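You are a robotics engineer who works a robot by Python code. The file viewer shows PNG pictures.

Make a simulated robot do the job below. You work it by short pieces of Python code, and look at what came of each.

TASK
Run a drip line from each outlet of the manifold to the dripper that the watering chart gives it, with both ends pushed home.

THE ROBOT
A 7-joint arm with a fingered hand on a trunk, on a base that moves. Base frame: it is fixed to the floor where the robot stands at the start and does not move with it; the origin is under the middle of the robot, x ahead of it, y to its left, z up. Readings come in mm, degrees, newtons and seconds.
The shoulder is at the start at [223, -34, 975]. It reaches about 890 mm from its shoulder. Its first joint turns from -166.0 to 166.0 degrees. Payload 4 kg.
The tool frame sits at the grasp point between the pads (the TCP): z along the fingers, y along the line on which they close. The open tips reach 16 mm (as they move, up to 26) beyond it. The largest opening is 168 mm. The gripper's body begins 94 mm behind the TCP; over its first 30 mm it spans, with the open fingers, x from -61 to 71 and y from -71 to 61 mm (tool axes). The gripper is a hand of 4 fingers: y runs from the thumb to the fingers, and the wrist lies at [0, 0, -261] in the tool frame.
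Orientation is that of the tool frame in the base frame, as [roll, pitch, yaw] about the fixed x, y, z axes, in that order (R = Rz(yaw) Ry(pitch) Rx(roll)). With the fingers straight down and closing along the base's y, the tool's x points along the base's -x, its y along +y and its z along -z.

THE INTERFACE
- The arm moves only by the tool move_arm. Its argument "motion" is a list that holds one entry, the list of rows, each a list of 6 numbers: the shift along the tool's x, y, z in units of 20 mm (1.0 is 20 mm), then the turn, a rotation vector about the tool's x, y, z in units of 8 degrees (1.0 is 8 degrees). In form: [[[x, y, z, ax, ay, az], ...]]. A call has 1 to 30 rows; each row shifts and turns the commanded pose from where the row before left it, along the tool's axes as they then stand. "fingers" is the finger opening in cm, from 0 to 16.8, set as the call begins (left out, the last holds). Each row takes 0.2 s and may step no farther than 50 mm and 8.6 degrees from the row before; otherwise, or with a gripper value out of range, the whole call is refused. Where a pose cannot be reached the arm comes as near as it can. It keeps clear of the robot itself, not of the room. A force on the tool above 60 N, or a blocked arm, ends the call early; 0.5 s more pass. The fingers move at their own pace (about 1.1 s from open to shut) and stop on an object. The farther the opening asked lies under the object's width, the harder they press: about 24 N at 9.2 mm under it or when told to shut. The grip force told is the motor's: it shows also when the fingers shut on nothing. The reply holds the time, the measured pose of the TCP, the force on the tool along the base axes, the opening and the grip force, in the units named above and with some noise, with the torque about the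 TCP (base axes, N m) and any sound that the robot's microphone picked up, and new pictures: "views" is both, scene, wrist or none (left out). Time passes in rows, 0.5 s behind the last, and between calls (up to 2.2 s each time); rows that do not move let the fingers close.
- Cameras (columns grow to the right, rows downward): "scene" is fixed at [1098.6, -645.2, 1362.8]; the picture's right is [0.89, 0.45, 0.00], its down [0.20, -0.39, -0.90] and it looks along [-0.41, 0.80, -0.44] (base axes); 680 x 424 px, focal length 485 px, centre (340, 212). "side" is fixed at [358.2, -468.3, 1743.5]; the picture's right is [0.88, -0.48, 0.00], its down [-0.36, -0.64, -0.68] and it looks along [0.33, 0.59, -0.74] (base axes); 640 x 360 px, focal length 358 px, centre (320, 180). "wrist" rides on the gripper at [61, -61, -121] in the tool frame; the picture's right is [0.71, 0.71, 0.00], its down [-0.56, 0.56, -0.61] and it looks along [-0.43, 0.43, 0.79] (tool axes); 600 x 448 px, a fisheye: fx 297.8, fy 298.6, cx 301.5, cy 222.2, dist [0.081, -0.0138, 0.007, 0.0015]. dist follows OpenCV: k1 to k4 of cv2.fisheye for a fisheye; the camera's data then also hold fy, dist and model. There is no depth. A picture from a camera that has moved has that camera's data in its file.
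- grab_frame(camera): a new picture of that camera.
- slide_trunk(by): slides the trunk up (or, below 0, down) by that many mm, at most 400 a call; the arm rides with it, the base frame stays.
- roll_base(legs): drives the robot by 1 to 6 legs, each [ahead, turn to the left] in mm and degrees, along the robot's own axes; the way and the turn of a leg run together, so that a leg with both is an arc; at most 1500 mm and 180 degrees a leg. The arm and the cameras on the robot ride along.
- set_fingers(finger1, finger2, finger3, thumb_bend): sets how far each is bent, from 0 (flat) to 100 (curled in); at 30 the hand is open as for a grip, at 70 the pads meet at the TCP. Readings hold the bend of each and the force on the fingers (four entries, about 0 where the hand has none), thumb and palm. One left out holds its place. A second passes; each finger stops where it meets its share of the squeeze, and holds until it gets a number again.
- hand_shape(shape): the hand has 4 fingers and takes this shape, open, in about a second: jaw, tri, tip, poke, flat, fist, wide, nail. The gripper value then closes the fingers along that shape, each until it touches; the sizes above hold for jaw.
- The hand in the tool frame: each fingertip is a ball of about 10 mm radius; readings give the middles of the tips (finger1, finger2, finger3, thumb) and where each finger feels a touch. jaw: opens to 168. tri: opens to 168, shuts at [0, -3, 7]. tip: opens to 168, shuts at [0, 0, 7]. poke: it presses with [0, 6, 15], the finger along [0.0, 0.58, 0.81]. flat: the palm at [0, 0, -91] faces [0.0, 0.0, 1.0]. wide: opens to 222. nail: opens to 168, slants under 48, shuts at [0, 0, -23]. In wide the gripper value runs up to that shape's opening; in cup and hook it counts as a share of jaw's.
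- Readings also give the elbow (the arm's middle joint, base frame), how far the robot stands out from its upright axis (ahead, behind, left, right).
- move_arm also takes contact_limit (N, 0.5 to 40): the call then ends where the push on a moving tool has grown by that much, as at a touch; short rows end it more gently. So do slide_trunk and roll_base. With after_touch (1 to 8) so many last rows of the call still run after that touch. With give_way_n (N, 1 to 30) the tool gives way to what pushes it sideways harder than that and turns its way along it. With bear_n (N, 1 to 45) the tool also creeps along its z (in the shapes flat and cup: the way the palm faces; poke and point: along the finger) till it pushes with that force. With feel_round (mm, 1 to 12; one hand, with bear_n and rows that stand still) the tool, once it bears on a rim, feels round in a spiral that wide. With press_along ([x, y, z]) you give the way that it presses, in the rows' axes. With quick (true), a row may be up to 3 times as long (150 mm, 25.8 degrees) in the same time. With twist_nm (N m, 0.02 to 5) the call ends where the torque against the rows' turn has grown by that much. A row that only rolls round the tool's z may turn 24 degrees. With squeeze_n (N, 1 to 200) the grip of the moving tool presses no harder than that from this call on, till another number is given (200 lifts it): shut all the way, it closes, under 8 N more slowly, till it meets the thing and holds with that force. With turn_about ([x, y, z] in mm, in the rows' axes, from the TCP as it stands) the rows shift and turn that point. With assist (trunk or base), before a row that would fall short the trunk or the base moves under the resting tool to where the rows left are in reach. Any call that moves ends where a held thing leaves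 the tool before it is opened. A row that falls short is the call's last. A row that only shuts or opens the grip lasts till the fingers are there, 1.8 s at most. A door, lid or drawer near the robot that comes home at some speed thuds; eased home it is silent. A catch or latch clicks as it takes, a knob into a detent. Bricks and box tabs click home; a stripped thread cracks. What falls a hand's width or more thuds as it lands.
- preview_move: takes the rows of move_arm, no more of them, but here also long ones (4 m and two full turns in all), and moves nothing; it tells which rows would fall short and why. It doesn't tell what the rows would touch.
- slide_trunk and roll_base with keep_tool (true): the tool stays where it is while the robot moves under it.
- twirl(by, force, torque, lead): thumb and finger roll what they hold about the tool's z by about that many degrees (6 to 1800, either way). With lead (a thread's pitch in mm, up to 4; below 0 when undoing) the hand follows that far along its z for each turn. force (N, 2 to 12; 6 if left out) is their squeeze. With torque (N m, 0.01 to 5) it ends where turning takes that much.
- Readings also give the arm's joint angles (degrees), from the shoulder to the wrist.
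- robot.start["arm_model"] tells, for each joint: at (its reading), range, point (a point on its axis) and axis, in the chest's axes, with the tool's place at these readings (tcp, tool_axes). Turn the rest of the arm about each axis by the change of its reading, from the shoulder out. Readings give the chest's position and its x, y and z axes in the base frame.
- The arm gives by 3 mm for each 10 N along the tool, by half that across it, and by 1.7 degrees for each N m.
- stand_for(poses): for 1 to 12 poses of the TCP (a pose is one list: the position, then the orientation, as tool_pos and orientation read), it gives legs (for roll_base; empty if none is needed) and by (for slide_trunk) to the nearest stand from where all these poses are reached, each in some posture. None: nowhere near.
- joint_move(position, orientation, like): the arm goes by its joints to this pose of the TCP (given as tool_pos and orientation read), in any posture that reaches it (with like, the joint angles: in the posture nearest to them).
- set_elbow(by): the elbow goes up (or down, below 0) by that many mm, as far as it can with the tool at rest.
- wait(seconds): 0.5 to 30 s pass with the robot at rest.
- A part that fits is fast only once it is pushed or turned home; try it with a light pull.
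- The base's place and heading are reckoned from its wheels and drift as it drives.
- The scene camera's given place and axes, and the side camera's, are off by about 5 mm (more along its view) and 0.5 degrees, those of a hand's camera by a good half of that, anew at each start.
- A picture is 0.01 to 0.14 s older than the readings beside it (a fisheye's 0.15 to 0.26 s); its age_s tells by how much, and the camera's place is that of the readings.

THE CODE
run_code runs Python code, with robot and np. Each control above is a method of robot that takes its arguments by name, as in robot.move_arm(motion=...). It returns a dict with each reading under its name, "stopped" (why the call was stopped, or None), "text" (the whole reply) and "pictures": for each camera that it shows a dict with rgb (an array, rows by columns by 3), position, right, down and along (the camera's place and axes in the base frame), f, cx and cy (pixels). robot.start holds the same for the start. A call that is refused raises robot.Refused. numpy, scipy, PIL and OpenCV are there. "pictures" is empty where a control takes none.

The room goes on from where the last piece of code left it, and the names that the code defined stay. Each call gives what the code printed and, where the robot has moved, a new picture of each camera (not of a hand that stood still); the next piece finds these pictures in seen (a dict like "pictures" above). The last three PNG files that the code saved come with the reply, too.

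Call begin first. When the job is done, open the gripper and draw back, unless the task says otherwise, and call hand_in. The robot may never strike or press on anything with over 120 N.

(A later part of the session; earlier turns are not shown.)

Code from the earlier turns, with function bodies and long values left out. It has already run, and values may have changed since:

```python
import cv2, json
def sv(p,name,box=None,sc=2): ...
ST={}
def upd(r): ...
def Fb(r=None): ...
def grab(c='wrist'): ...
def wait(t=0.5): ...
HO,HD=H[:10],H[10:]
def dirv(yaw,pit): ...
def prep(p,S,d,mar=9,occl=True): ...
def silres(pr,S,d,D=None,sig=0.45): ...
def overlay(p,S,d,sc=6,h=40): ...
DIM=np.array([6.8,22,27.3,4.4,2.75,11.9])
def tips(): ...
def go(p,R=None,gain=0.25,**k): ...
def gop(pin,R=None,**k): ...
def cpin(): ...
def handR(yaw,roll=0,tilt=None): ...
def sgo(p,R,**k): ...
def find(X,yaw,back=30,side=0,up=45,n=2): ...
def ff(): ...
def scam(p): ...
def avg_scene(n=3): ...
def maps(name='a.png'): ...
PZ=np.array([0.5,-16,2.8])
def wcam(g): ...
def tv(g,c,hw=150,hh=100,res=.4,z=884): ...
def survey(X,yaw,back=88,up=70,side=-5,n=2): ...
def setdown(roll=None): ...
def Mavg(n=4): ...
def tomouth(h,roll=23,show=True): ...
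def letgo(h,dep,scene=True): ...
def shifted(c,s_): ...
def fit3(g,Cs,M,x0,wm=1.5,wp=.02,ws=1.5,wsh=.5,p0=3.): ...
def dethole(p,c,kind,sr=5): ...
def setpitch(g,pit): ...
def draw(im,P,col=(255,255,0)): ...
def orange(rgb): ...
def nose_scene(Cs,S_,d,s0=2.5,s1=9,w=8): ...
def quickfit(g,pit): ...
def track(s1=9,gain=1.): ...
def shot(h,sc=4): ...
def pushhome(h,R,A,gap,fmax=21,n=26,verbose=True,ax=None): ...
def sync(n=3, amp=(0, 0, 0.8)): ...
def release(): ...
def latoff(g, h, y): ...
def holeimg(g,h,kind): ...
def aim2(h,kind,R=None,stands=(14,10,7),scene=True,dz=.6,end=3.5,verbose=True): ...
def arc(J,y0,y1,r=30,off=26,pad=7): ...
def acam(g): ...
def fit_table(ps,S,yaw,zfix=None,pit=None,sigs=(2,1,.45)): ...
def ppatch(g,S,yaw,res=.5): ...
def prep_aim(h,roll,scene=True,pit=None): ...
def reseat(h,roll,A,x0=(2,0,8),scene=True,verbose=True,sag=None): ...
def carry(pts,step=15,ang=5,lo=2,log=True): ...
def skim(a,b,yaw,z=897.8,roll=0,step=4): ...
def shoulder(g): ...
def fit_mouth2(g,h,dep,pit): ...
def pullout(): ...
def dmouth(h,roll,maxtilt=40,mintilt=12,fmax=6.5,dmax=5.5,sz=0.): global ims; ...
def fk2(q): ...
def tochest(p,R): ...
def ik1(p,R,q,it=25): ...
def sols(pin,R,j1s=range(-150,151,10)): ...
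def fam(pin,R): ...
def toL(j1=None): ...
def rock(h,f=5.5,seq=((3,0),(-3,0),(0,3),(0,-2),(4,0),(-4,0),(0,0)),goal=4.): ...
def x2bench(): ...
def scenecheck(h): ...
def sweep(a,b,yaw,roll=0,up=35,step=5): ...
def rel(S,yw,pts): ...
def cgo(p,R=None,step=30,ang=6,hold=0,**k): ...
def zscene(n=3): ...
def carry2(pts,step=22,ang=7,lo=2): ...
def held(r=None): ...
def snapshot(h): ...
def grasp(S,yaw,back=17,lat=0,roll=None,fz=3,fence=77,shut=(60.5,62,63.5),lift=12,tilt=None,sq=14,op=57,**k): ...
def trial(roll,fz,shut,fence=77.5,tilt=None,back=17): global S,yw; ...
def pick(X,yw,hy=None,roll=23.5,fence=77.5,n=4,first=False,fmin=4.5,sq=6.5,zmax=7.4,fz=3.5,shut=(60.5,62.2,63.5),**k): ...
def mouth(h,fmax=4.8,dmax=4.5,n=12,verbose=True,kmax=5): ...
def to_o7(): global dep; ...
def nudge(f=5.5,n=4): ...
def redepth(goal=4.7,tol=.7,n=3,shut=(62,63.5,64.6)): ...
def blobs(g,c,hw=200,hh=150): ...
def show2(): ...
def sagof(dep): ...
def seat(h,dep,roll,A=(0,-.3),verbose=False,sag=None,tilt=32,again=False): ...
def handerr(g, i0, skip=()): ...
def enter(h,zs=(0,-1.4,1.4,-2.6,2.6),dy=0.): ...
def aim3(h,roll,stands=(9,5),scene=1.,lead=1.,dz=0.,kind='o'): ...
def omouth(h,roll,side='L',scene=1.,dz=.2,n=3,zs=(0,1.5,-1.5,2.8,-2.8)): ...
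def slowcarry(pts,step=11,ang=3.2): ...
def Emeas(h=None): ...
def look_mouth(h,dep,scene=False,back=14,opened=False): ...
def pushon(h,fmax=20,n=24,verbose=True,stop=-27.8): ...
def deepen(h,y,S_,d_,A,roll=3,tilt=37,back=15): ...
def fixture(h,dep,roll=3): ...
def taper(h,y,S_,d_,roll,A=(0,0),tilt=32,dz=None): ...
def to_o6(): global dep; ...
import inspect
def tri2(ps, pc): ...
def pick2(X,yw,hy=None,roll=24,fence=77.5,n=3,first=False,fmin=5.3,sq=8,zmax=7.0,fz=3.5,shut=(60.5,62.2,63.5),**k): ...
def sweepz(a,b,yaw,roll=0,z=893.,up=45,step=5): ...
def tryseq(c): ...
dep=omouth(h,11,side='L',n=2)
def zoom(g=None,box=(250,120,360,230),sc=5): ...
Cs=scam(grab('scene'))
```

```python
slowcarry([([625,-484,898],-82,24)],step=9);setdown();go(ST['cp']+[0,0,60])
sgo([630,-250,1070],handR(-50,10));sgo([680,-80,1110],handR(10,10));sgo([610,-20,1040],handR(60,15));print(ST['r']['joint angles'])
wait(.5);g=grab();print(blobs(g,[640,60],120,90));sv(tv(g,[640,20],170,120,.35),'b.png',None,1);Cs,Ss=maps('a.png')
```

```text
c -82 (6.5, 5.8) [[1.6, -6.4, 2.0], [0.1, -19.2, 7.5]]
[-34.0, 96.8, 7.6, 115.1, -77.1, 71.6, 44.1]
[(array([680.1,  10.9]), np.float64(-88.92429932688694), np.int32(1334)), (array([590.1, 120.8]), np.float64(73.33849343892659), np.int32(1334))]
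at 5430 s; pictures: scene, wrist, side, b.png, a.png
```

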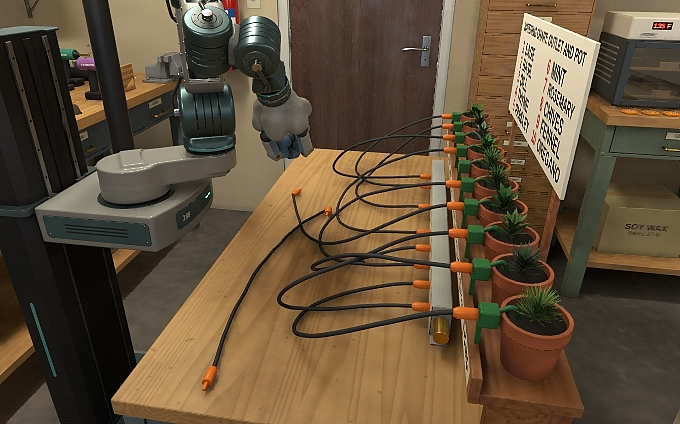

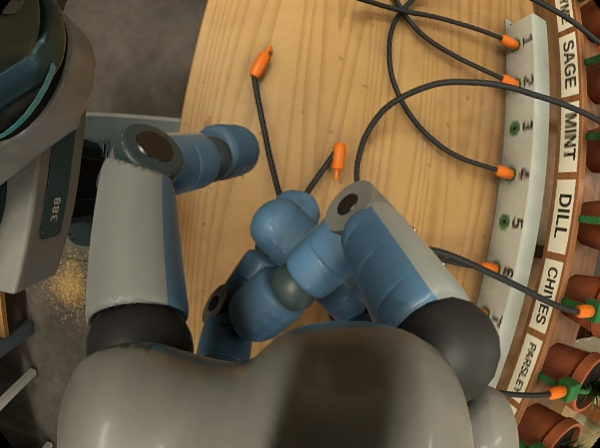

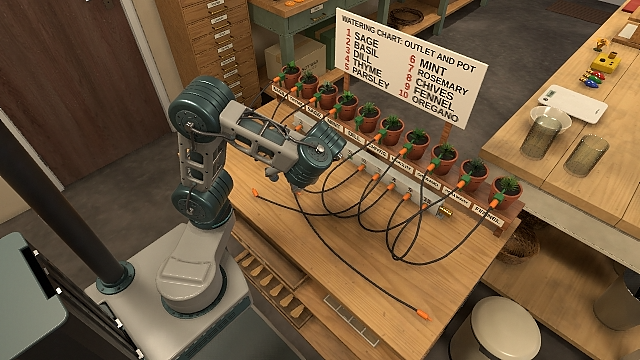

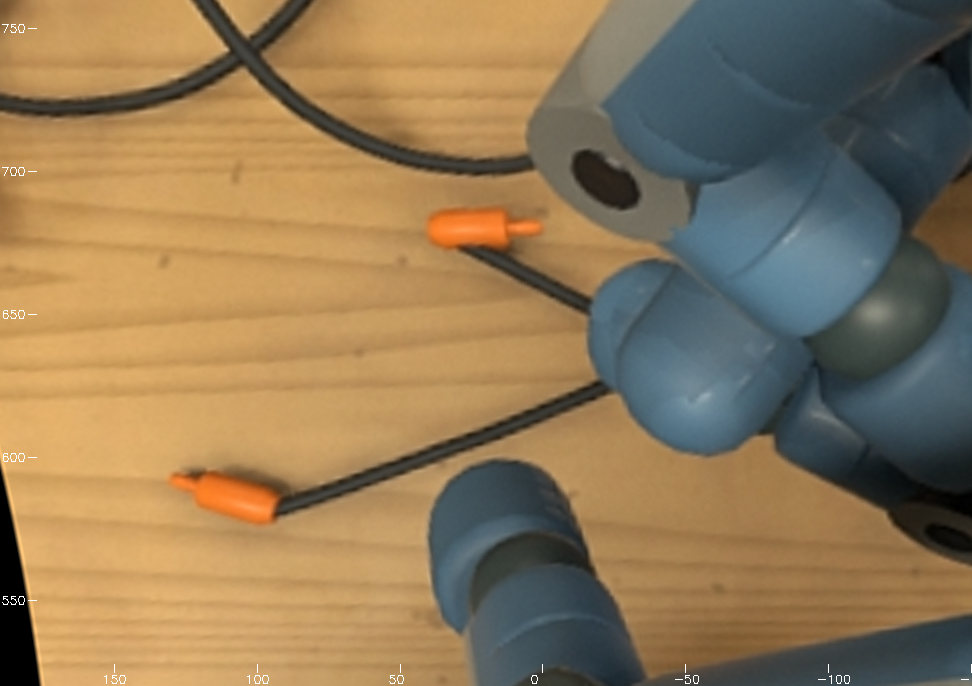

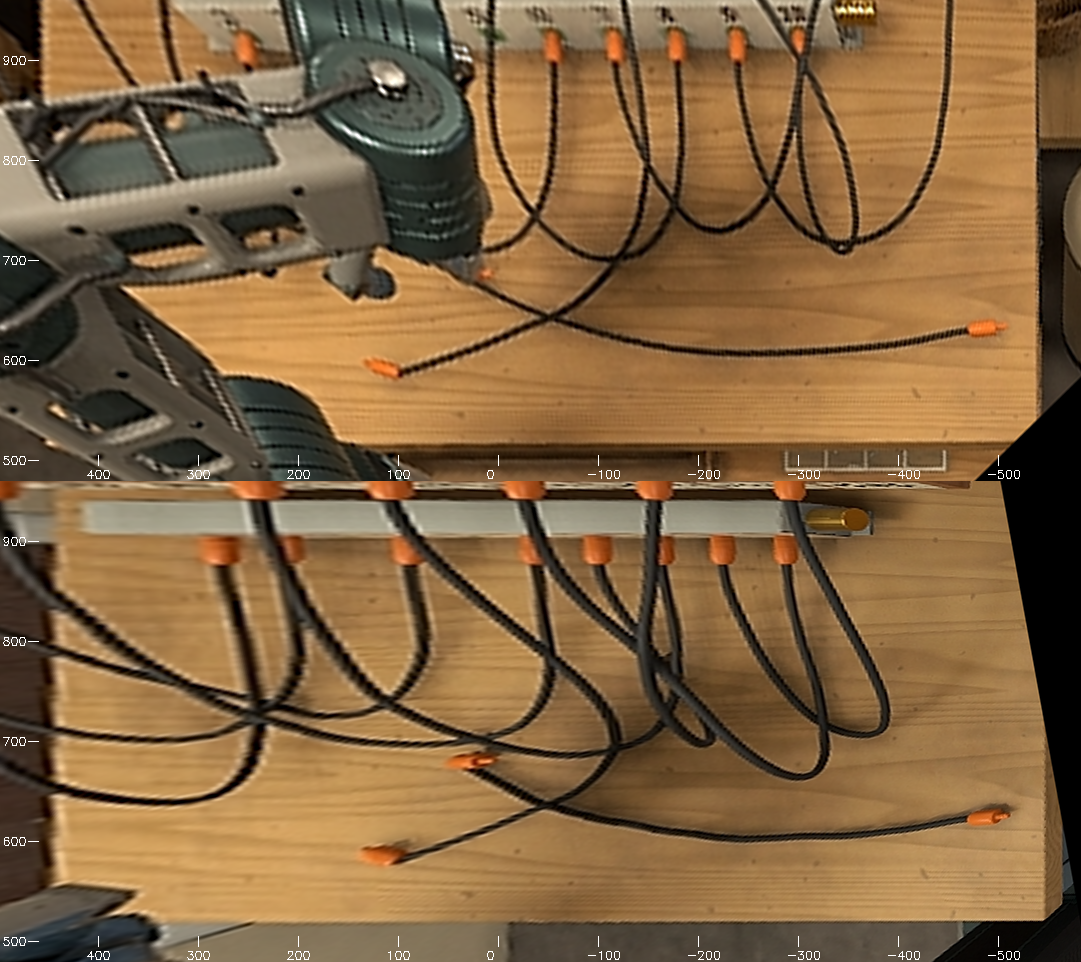

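```python
t_=tips()[3];R_=handR(-45,-8)
print([round(fam(np.array(q_)-R_@t_+R_@PZ,R_)[1][0]) for q_ in ([630,25,892],[565,15,892],[676,-14,892],[610,-5,892])])
sgo([680,-40,1060],handR(5,0));sgo([630,-5,985],handR(-45,-8));print(ST['r']['joint angles'])
sweep([630,25],[[568,5]],-45,roll=-8,up=40)
sweep([677,-15],[[618,-2]],-45,roll=-8,up=50)
print(ST['r']['joint angles']);Cs=scam(grab('scene'));sv(tv(Cs,[640,-150],400,140,.7),'a.png',None,1)
```

```text
[25, 18, 28, 20]
[-80.7, 74.4, -5.6, 134.6, 34.0, 31.8, 116.9]
thumb z 891.5 893.1
thumb z 892.4 892.6
[-105.2, 102.1, 6.7, 128.0, 30.4, 26.3, 118.4]
at 5450 s; pictures: scene, wrist, side, a.png
```

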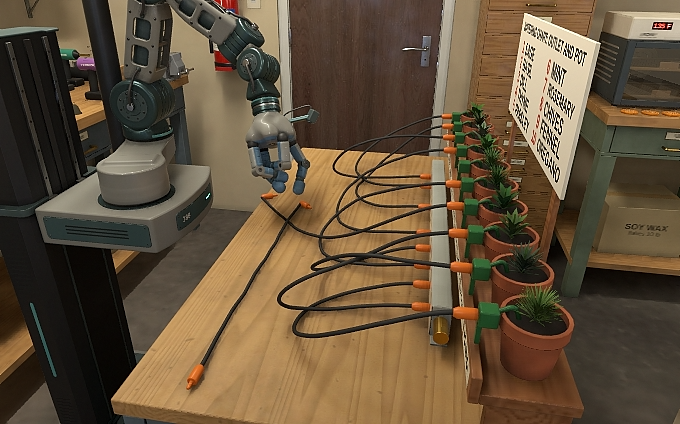

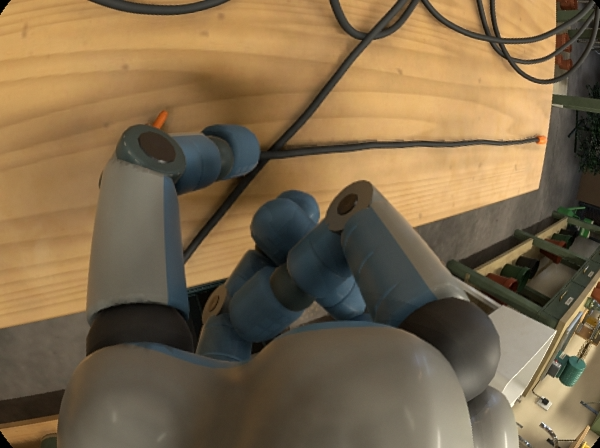

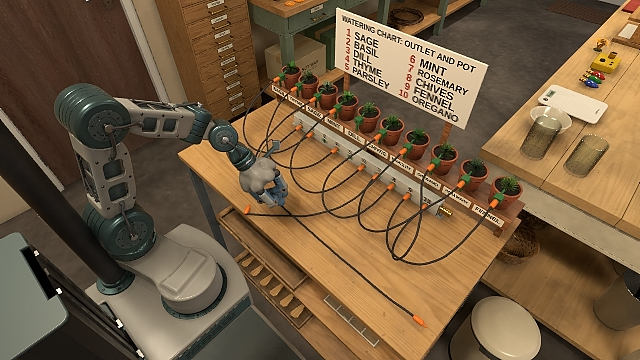

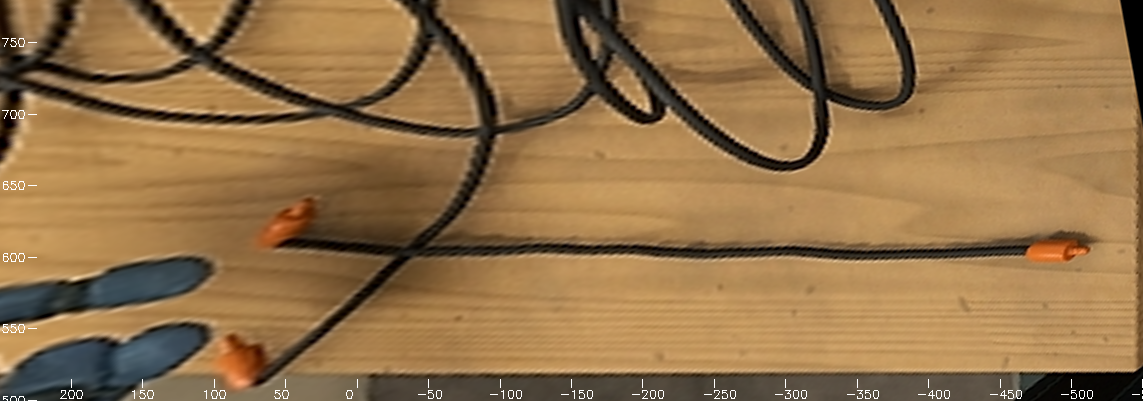

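```python
tryseq([([600,20,975],-45,5),([610,10,965],-45,0)]);wait(.5);g=grab();bl=blobs(g,[620,45],50,45);print(bl);sv(tv(g,[610,40],110,100,.3),'b.png',None,1)
```

```text
[600, 20, 975] -45 every row is in reach
[]
at 5452 s; pictures: scene, wrist, side, b.png
```

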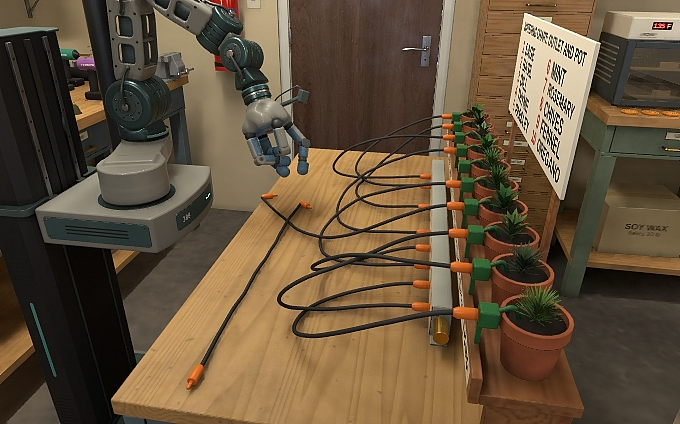

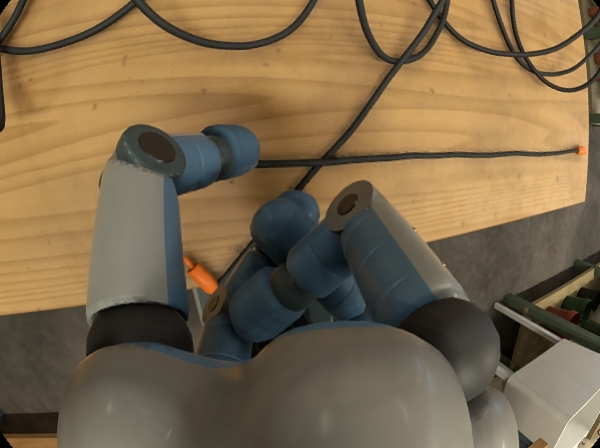

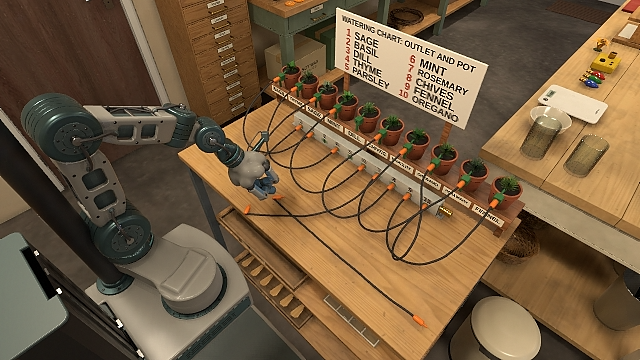

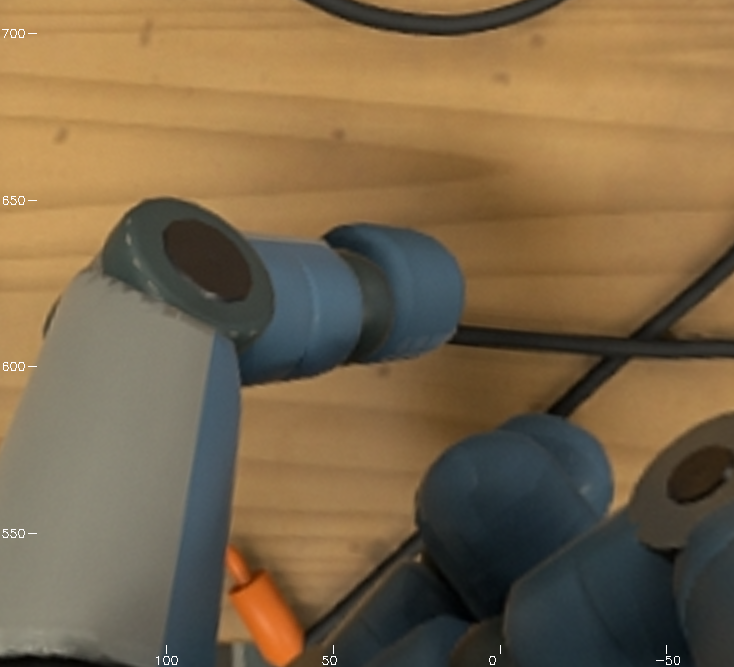

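```python
tryseq([([630,-40,1000],-50,-5),([640,-20,1000],-45,0)]);tryseq([([700,-20,1090],-20,5),([680,-60,1080],-45,5)]);sgo([690,-30,1100],handR(40,10));sgo([600,-50,1000],handR(75,15));print(ST['r']['joint angles'])
wait(.5);g=grab();bl=blobs(g,[620,45],50,45);print(bl);sv(tv(g,[610,40],110,100,.3),'b.png',None,1)
```

```text
[630, -40, 1000] -50 every row is in reach
[700, -20, 1090] -20 every row is in reach
[-30.8, 89.9, 13.7, 114.0, -62.1, 76.0, 18.8]
[(array([632.6,  35.7]), np.float64(-40.46536397658846), np.int32(1413))]
at 5460 s; pictures: scene, wrist, side, b.png
```

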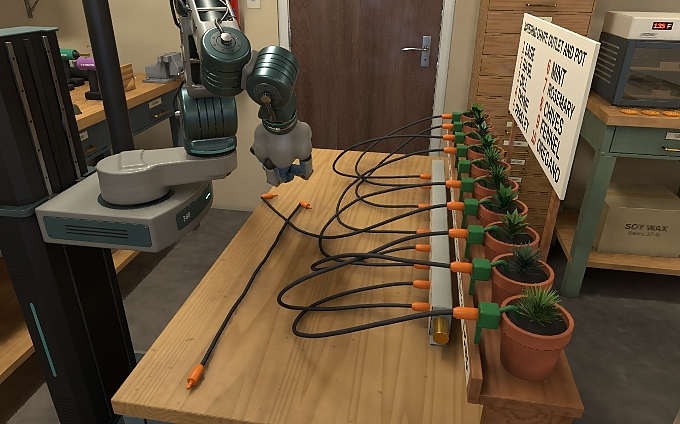

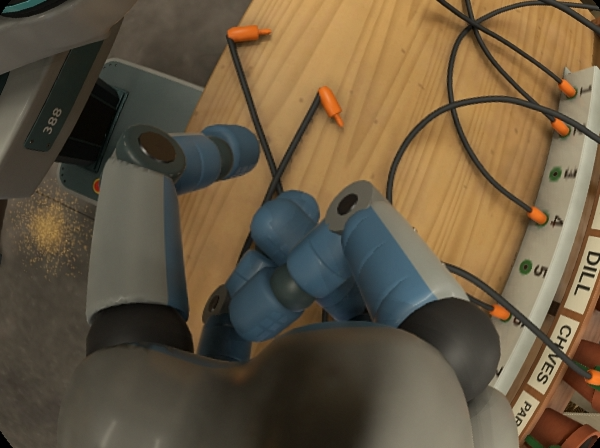

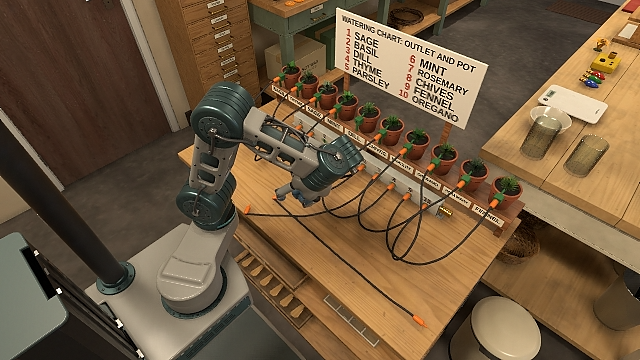

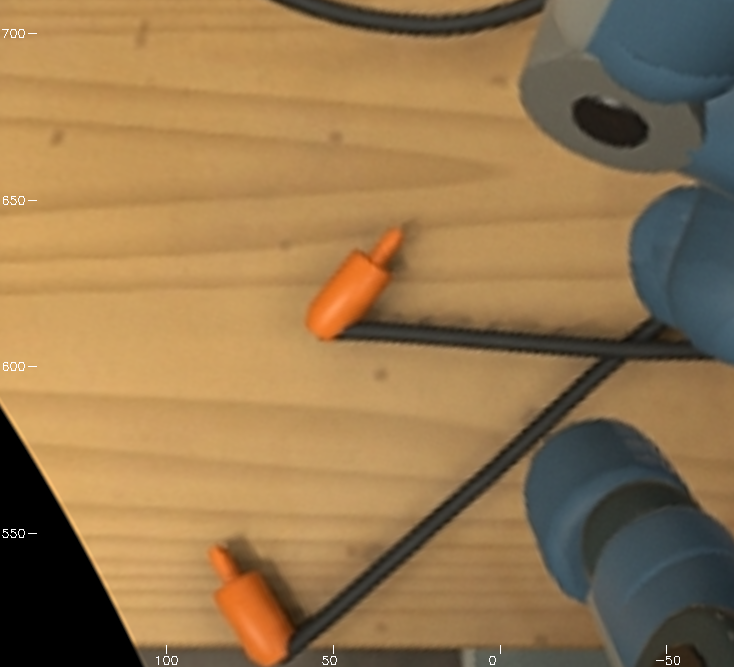

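```python
J=np.array([611.8,53.4])
pts=[J+r_*dirv(a_,0)[:2] for r_,a_ in ((39,-66),(34,-55),(31,-35),(31,-15),(31,5),(31,25),(31,45),(31,58))]
sweep(pts[0],pts[1:],70,roll=-12,up=35)
sgo([600,-25,975],handR(85,18));wait(.5);g=grab();bl=blobs(g,[612,75],50,45);print(bl)
S,yw,hy=survey(bl[0][0],bl[0][1],up=55,back=55,side=5);sv(ST['P'],'a.png',None,1.5)
```

```text
thumb z 892.1 892.7
[(array([612.9,  79.4]), np.float64(70.50586300587159), np.int32(1346))]
survey [612.8  76.8 886.3] 70.4 0.15 cable {33: np.float64(-2.5)} hand yaw 74.0
at 5476 s; pictures: scene, wrist, side, a.png
```

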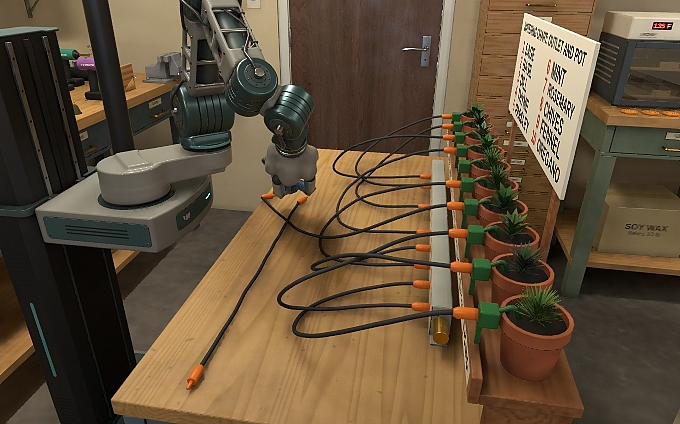

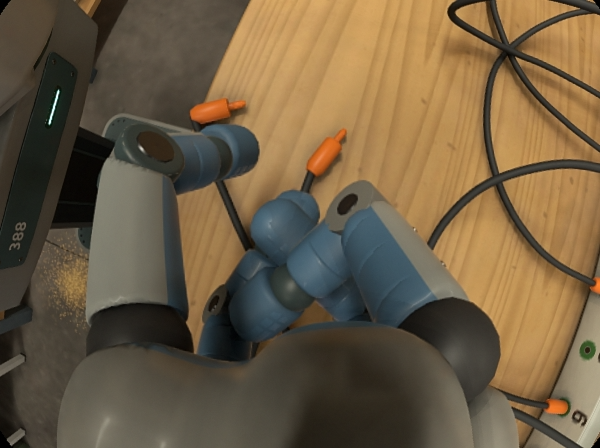

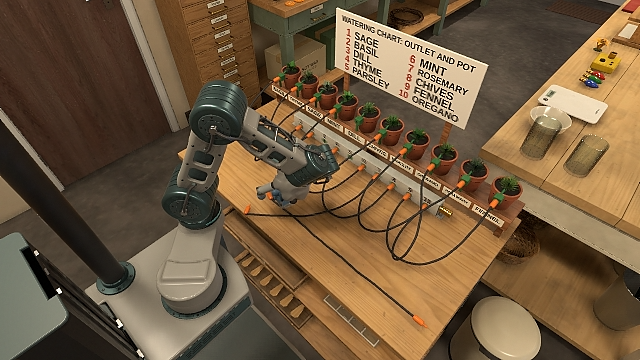

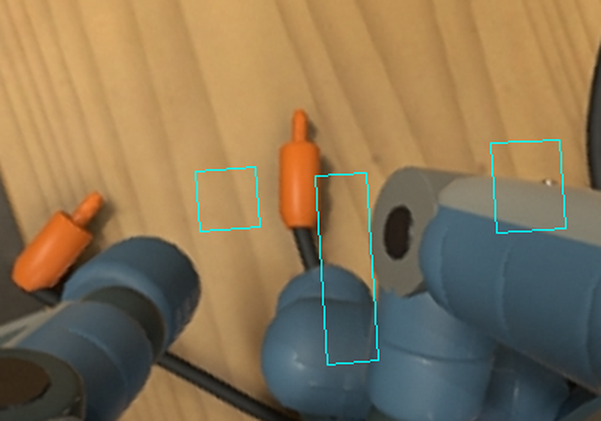

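```python
ok=pick2(S,yw,85,n=1,zmax=6.8);print(ok,ff(),cpin(),ST['r']['joint angles'])
if not ok:
    S,yw=find(S,82,n=2);ok=pick2(S,yw,max(yw,86),n=3,zmax=6.7);print(ok,ff(),cpin(),ST['r']['joint angles'])
```

```text
down 3.5 (4.7, 0.1) [890.8 894.4] shut 5.7 (3.4, 7.8) [890.4 890.3] up (4.7, 3.8) [77.0, 64.0]
   hold [  1.5  -4.9   1.    0.3 -18.2   7.9] (4.8, 3.9)
False (0.0, 0.0) [607.5  60.5 922.4] [-45.8, 80.5, 26.2, 114.6, -44.7, 67.7, 15.4]
plug [610.   80.  886.3] 84.5 0.14 [-44.0, 82.2, 24.4, 115.4, -46.1, 68.1, 16.0]
down 2.8 (3.2, 0.0) [889.8 895.5] shut 3.7 (6.2, 6.2) [890.3 891.8] up (6.3, 5.7) [77.0, 63.0]
   hold [  1.9  -6.2   2.2   0.3 -19.1   7.3] (6.2, 5.7)
down 2.8 (4.3, 0.1) [889.5 894.2] shut 6.0 (4.4, 8.6) [890.5 889.6] up (6.0, 4.9) [77.0, 63.0]
   hold [  1.9  -5.1  -0.4   0.1 -18.9   6.8] (6.1, 5.0)
True (6.1, 5.0) [610.1  62.7 894.3] [-44.9, 77.2, 30.4, 114.7, -39.3, 64.4, 9.7]
at 5524 s; pictures: scene, wrist, side
```

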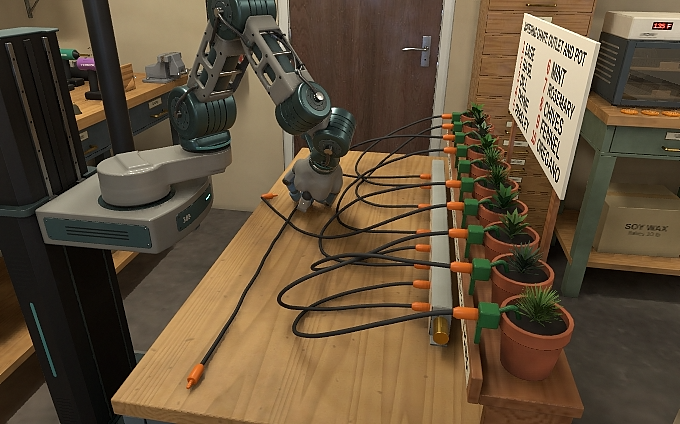

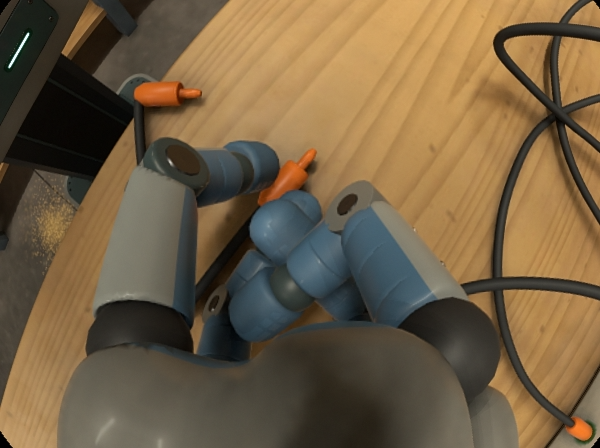

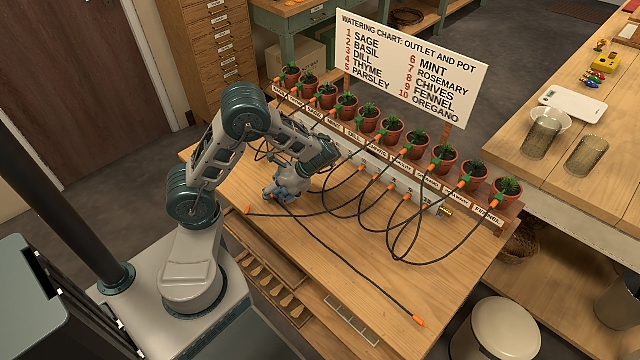

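```python
h=HO[4]
slowcarry([([618,57,912],80,20),([648,34,932],52,13),([700,28,942],23,11),([760,27,934],5,10),([805,20,918],0,10),([838,0,908],0,10),([856,h[1],904.5],0,10)],step=11,ang=3.2)
print(Fb(),Mavg(2))
dep=omouth(h,10,side='L',n=2);print(dep,ff())
```

```text
c 80 (6.0, 4.9) [[1.0, -5.3, -0.1], [-1.4, -18.8, 7.1]]
   c 52 (5.8, 4.8) [[1.2, -5.0, -0.3], [-0.7, -18.9, 6.9]]
   c 23 (6.0, 4.7) [[-1.8, -4.5, -0.3], [-0.2, -17.9, 6.8]]
   c 5 (5.6, 4.5) [[-0.8, -4.5, -0.2], [0.0, -18.4, 8.4]]
   c 0 (5.2, 4.2) [[-1.9, -4.6, -0.9], [0.4, -18.0, 8.1]]
   c 0 (5.3, 3.9) [[-2.4, -4.8, -1.0], [0.8, -17.3, 7.9]]
   c 0 (5.3, 3.9) [[-0.8, -5.6, 0.6], [0.3, -18.3, 7.2]]
[-0.4 -0.1  0. ] [ -0.6  -4.8   0.5   0.3 -17.9   8. ]
   aim 9 m 0.9 hole-nose [ 9.3 -0.9] read [-0.8  1.   0.6] vis None E [-0.8  0.8  1.1] scene 0.1 x [ 3.2 12.3  0.2  0.   0.3 15.2] (5.4, 4.0)
   aim 5 m 0.88 hole-nose [ 5.3 -0.2] read [-0.6  0.5  0.8] vis None E [-0.6  0.9  1.3] scene -0.9 x [ 3.2 12.4  0.2  0.  -1.3 15.3] (5.4, 4.1)
STOPPED stopped in row 5: the held thing left the tool; the commanded pose is now the measured one
Traceback (most recent call last):
  File "code364", line 4, in <module>
    dep=omouth(h,10,side='L',n=2);print(dep,ff())
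  File "code225", line 20, in omouth
    dep=mouth(h,fmax=5.2,dmax=5.5,kmax=6) if enter(h,zs=(dz+np.array(zs))[:n],dy=0) else None
                                             ~~~~~^^^^^^^^^^^^^^^^^^^^^^^^^^^^^^^^^
  File "code223", line 21, in enter
    rows=rows_to(ST['cp'],ST['cR'],p,ST['cR'],5)+rows_to(p,ST['cR'],p+[2.6,0,0],ST['cR'],2)+[[0.]*6]*2;r=mv(rows);setcmd(p+[2.6,0,0],ST['cR']);held(r);F=Fb();F1=F
                                                                                                                                               ~~~~^^^
  File "code190", line 12, in held
    if min(ff())<1.5 or (r is not None and r['stopped']): raise Exception('lost the plug '+str(ff()))
                                                          ^^^^^^^^^^^^^^^^^^^^^^^^^^^^^^^^^^^^^^^^^^^
Exception: lost the plug (0.0, 0.4)
at 5543 s; pictures: scene, wrist, side, a.png
```

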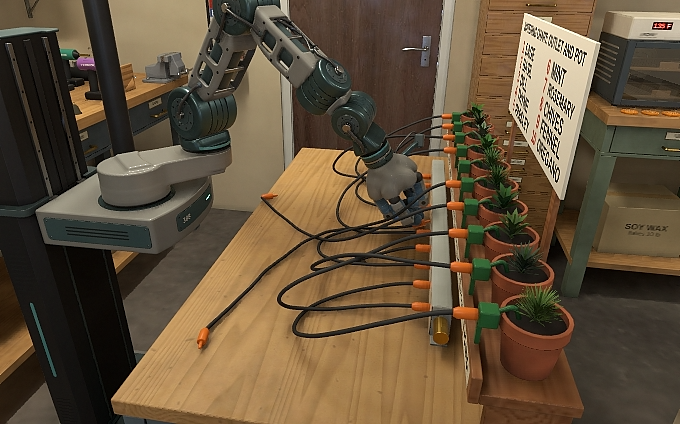

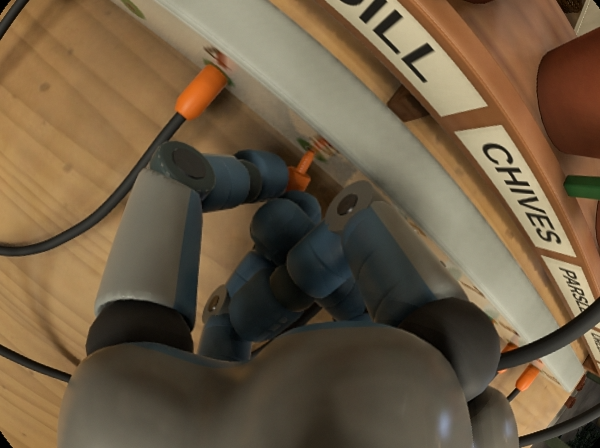

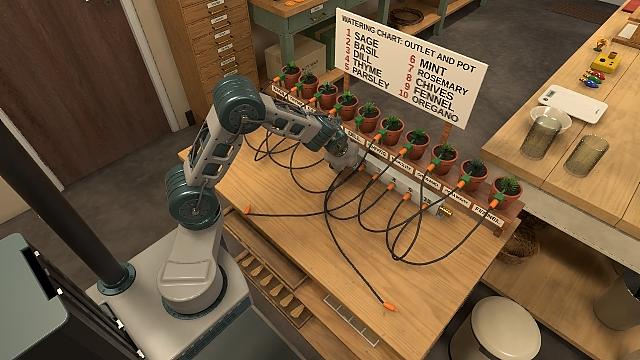

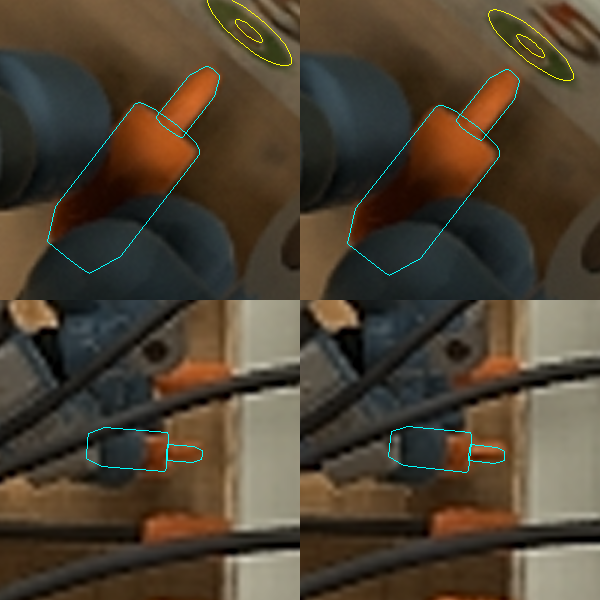

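```python
wait(.5);print(Fb(),ff(),ST['r']['bend'],cpin()-h,ST['r'].get('touch'))
g=grab();Cs=scam(avg_scene(4));d_=dirv(0,20);S_=h+(1.5-DIM[5])*d_
sv(np.hstack([cv2.resize(overlay(Cs,S_,d_,10,25),(550,550)),cv2.resize(overlay(wcam(g),S_,d_,5,45),(550,550))]),'a.png',None,1)
```

```text
[-0.1  0.8  0.1] (0.0, 0.4) [100.0, 87.0, 77.0, 64.0] [-26.5   3.1   2.8] [None, None, None, [1.4, -11.9, 8.2]]
at 5543 s; pictures: scene, wrist, side, a.png
```

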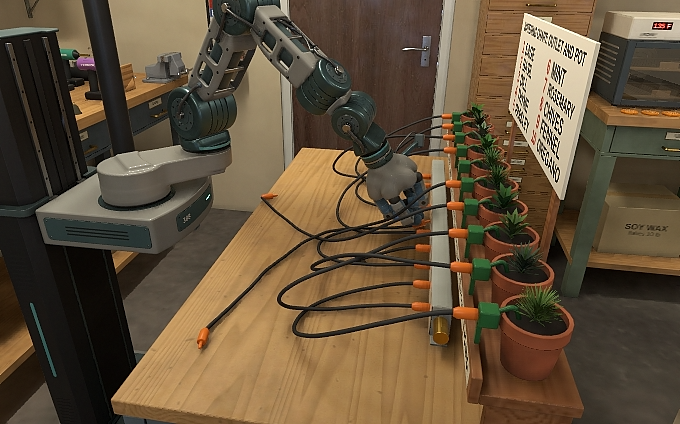

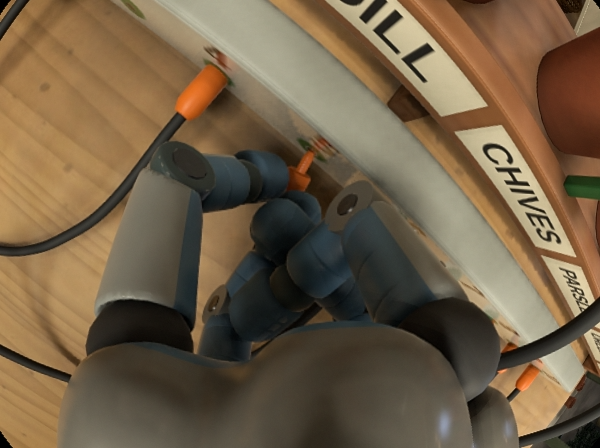

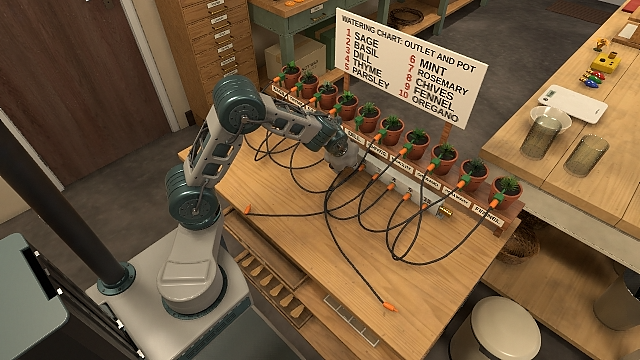

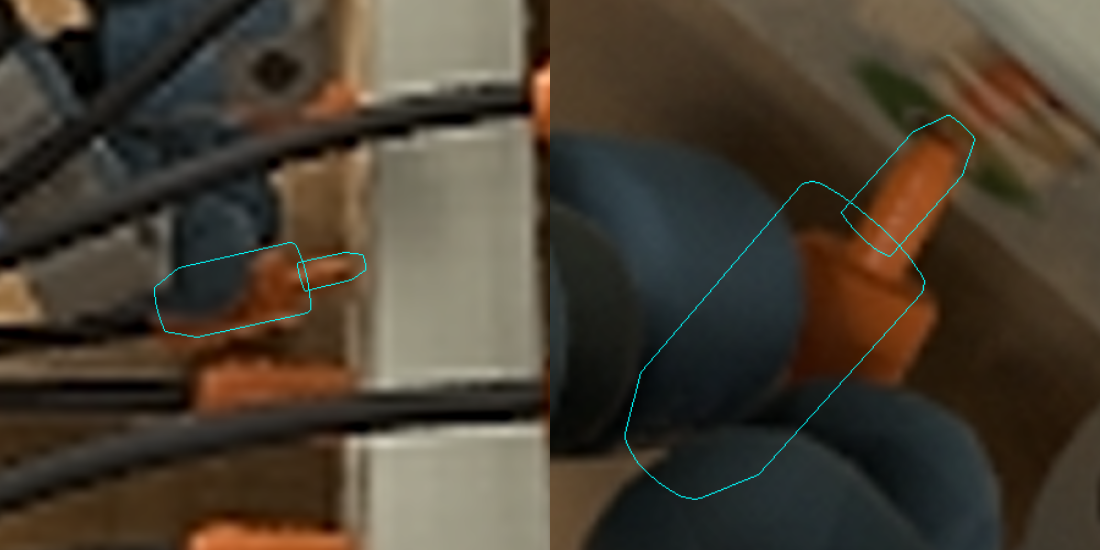

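```python
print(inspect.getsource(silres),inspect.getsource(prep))
for b_ in (62,60,57): upd(robot.set_fingers(thumb_bend=b_))
cgo(ST['cp']+[-6,-3,3],step=3,hold=2)
g=grab();Cs=scam(avg_scene(4));d_=dirv(10,22);S_=h+(1-DIM[5])*d_
sv(np.hstack([cv2.resize(overlay(Cs,S_,d_,10,25),(550,550)),cv2.resize(overlay(wcam(g),S_,d_,5,45),(550,550))]),'a.png',None,1)
```

```text
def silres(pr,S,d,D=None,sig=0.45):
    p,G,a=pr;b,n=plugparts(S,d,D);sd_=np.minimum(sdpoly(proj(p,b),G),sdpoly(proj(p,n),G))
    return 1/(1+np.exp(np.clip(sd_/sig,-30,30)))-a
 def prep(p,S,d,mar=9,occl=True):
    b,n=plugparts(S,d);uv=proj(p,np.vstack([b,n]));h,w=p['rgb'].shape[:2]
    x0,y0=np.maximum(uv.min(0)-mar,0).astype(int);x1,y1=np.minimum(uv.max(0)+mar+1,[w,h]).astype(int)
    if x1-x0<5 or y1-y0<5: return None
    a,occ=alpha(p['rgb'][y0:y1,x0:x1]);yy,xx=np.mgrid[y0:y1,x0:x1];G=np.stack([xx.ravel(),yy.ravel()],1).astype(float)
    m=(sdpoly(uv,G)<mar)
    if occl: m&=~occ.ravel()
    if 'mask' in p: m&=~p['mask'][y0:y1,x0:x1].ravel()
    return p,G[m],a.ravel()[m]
at 5547 s; pictures: scene, wrist, side, a.png
```

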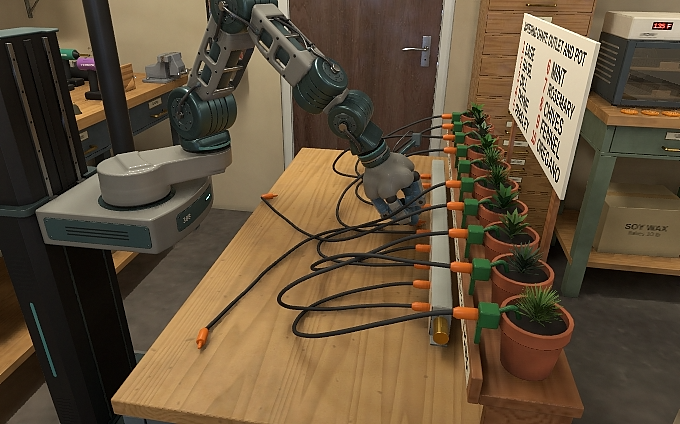

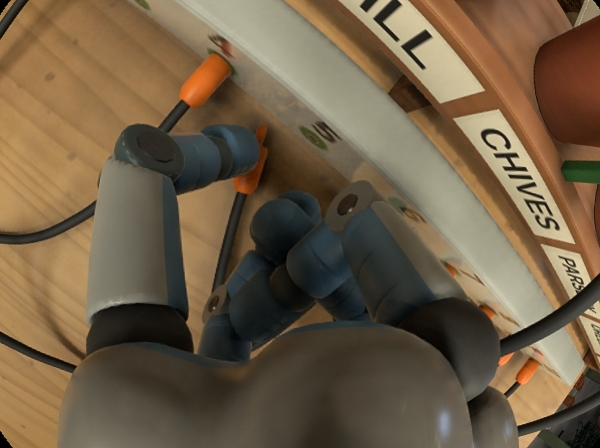

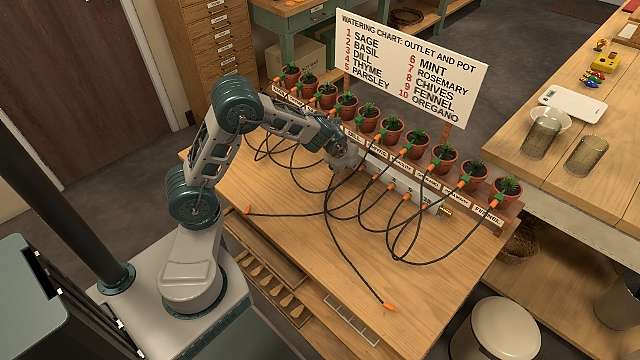

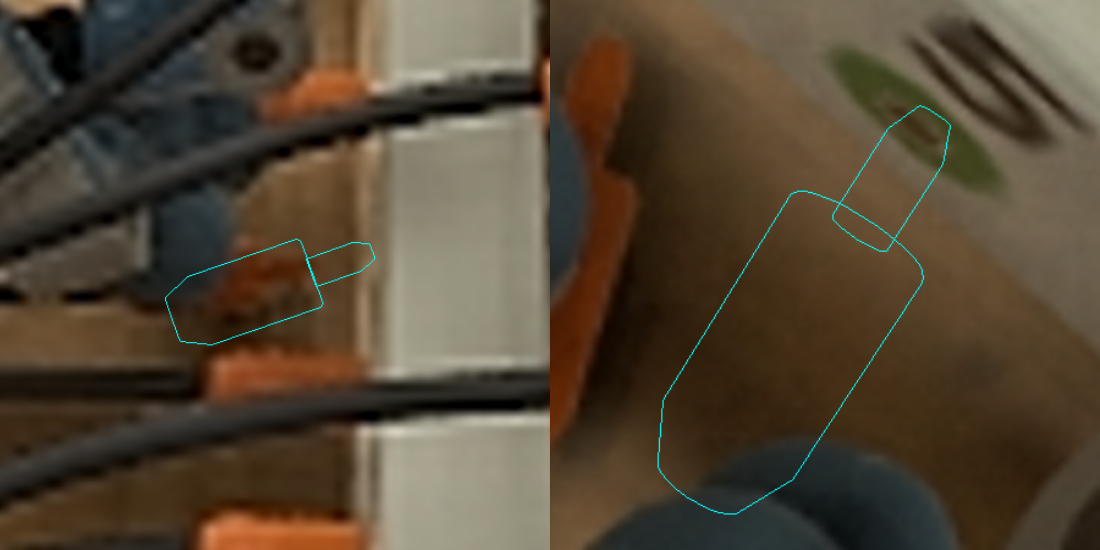

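```python
gop([840,22,925],handR(0,8),step=10);gop([815,28,1000],handR(0,8),step=15)
gop([740,10,1060],handR(0,10));wait(.5);g=grab();print(blobs(g,[860,10],60,50));sv(tv(g,[760,-10],170,150,.45),'b.png',None,1)
sgo([760,200,1130],handR(10,15));sgo([760,420,1130],handR(10,15));Cs,Ss=maps('a.png')
```

```text
[(array([910.8,  50.1]), np.float64(-0.10587539953111849), np.int32(1104)), (array([862.5,  39.5]), np.float64(29.16243116910452), np.int32(1253))]
at 5558 s; pictures: scene, wrist, side, b.png, a.png
```

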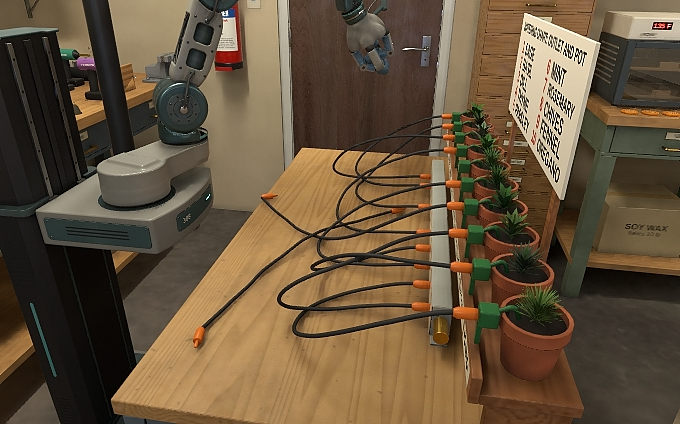

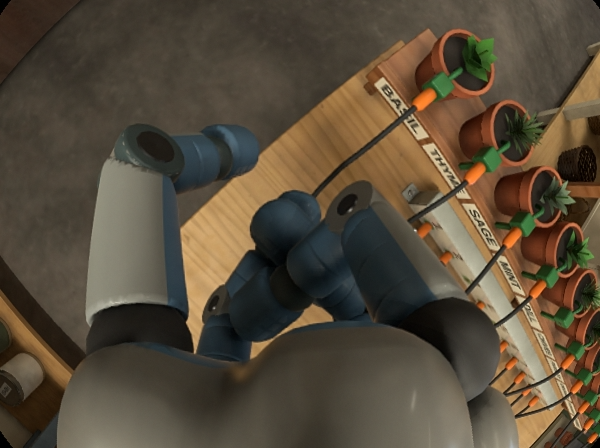

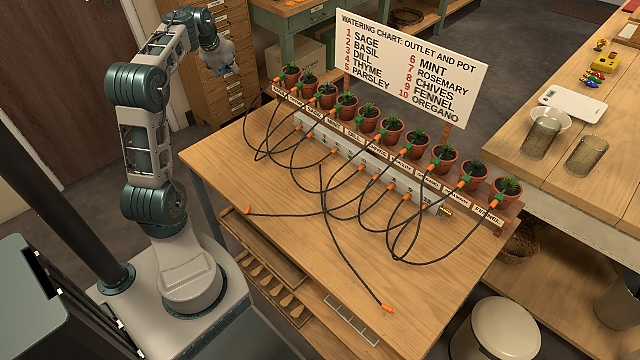

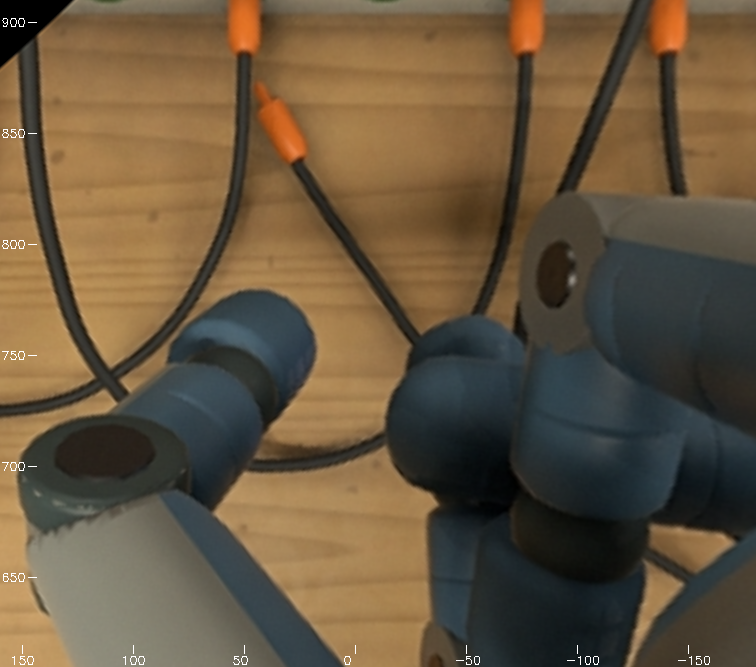

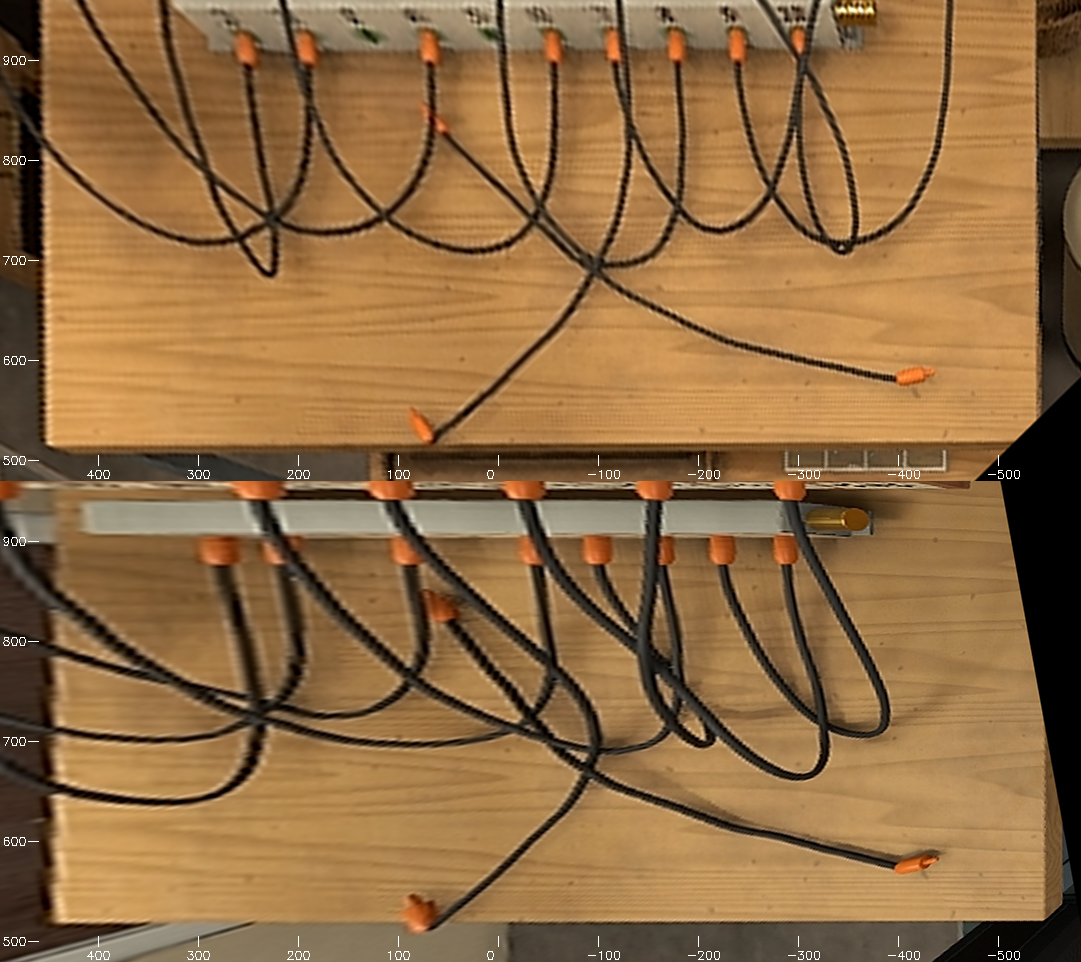

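```python
sgo([720,100,1130],handR(0,15));sgo([640,-220,1080],handR(-55,10));sgo([580,-330,975],handR(-80,18));print(ST['r']['joint angles'])
wait(.5);g=grab();bl=blobs(g,[585,-420],70,60);print(bl)
S,yw,hy=survey(bl[0][0],max(bl[0][1],-100),up=55,back=55,side=-5);sv(ST['P'],'b.png',None,1.5)
ok=pick2(S,yw,hy,n=4,zmax=6.9,fmin=5);print(ok,ff(),cpin(),ST['r']['joint angles'])
if ok:
    c=cpin();slowcarry([([c[0],c[1]-25,900],-90,23),([565,-520,902],-94,23),([545,-590,915],-97,23)],step=8)
    Cs=scam(grab('scene'));sv(tv(Cs,[700,-130],420,200,.75),'a.png',None,1)
```

```text
[-28.6, 112.2, -4.0, 137.0, -17.5, 15.7, 101.9]
[(array([ 579.2, -431.4]), np.float64(-77.42933853817296), np.int32(1394))]
survey [ 577.2 -429.1  886.3] -77.6 0.09 cable {33: np.float64(3.8), 43: np.float64(8.2), 53: np.float64(13.0), 63: np.float64(18.2), 73: np.float64(23.0)} hand yaw -77.6
down 2.5 (2.8, 0.0) [890.6 896.6] shut 3.2 (2.9, 5.9) [891.1 889.7] up (4.3, 3.9) [77.0, 64.0]
   hold [  2.6  -4.9   3.1   0.1 -18.8   8.5] (4.3, 3.8)
down 2.9 (4.1, 0.1) [890.4 895.8] shut 3.6 (4.9, 6.2) [890.3 890.5] up (5.7, 4.9) [77.0, 63.0]
   hold [  2.2  -6.1   1.3   0.2 -18.6   6.9] (5.6, 4.8)
True (5.6, 4.8) [ 573.8 -413.8  893.6] [-14.1, 110.3, 20.6, 130.0, -28.6, 3.1, 88.8]
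   c -90 (5.6, 4.9) [[2.3, -5.9, 1.3], [-0.5, -18.7, 6.9]]
   c -94 (5.3, 4.4) [[1.6, -6.3, 1.5], [-0.1, -20.3, 7.8]]
   c -97 (5.2, 4.4) [[2.0, -5.8, 2.1], [0.2, -17.6, 7.9]]
at 5604 s; pictures: scene, wrist, side, b.png, a.png
```

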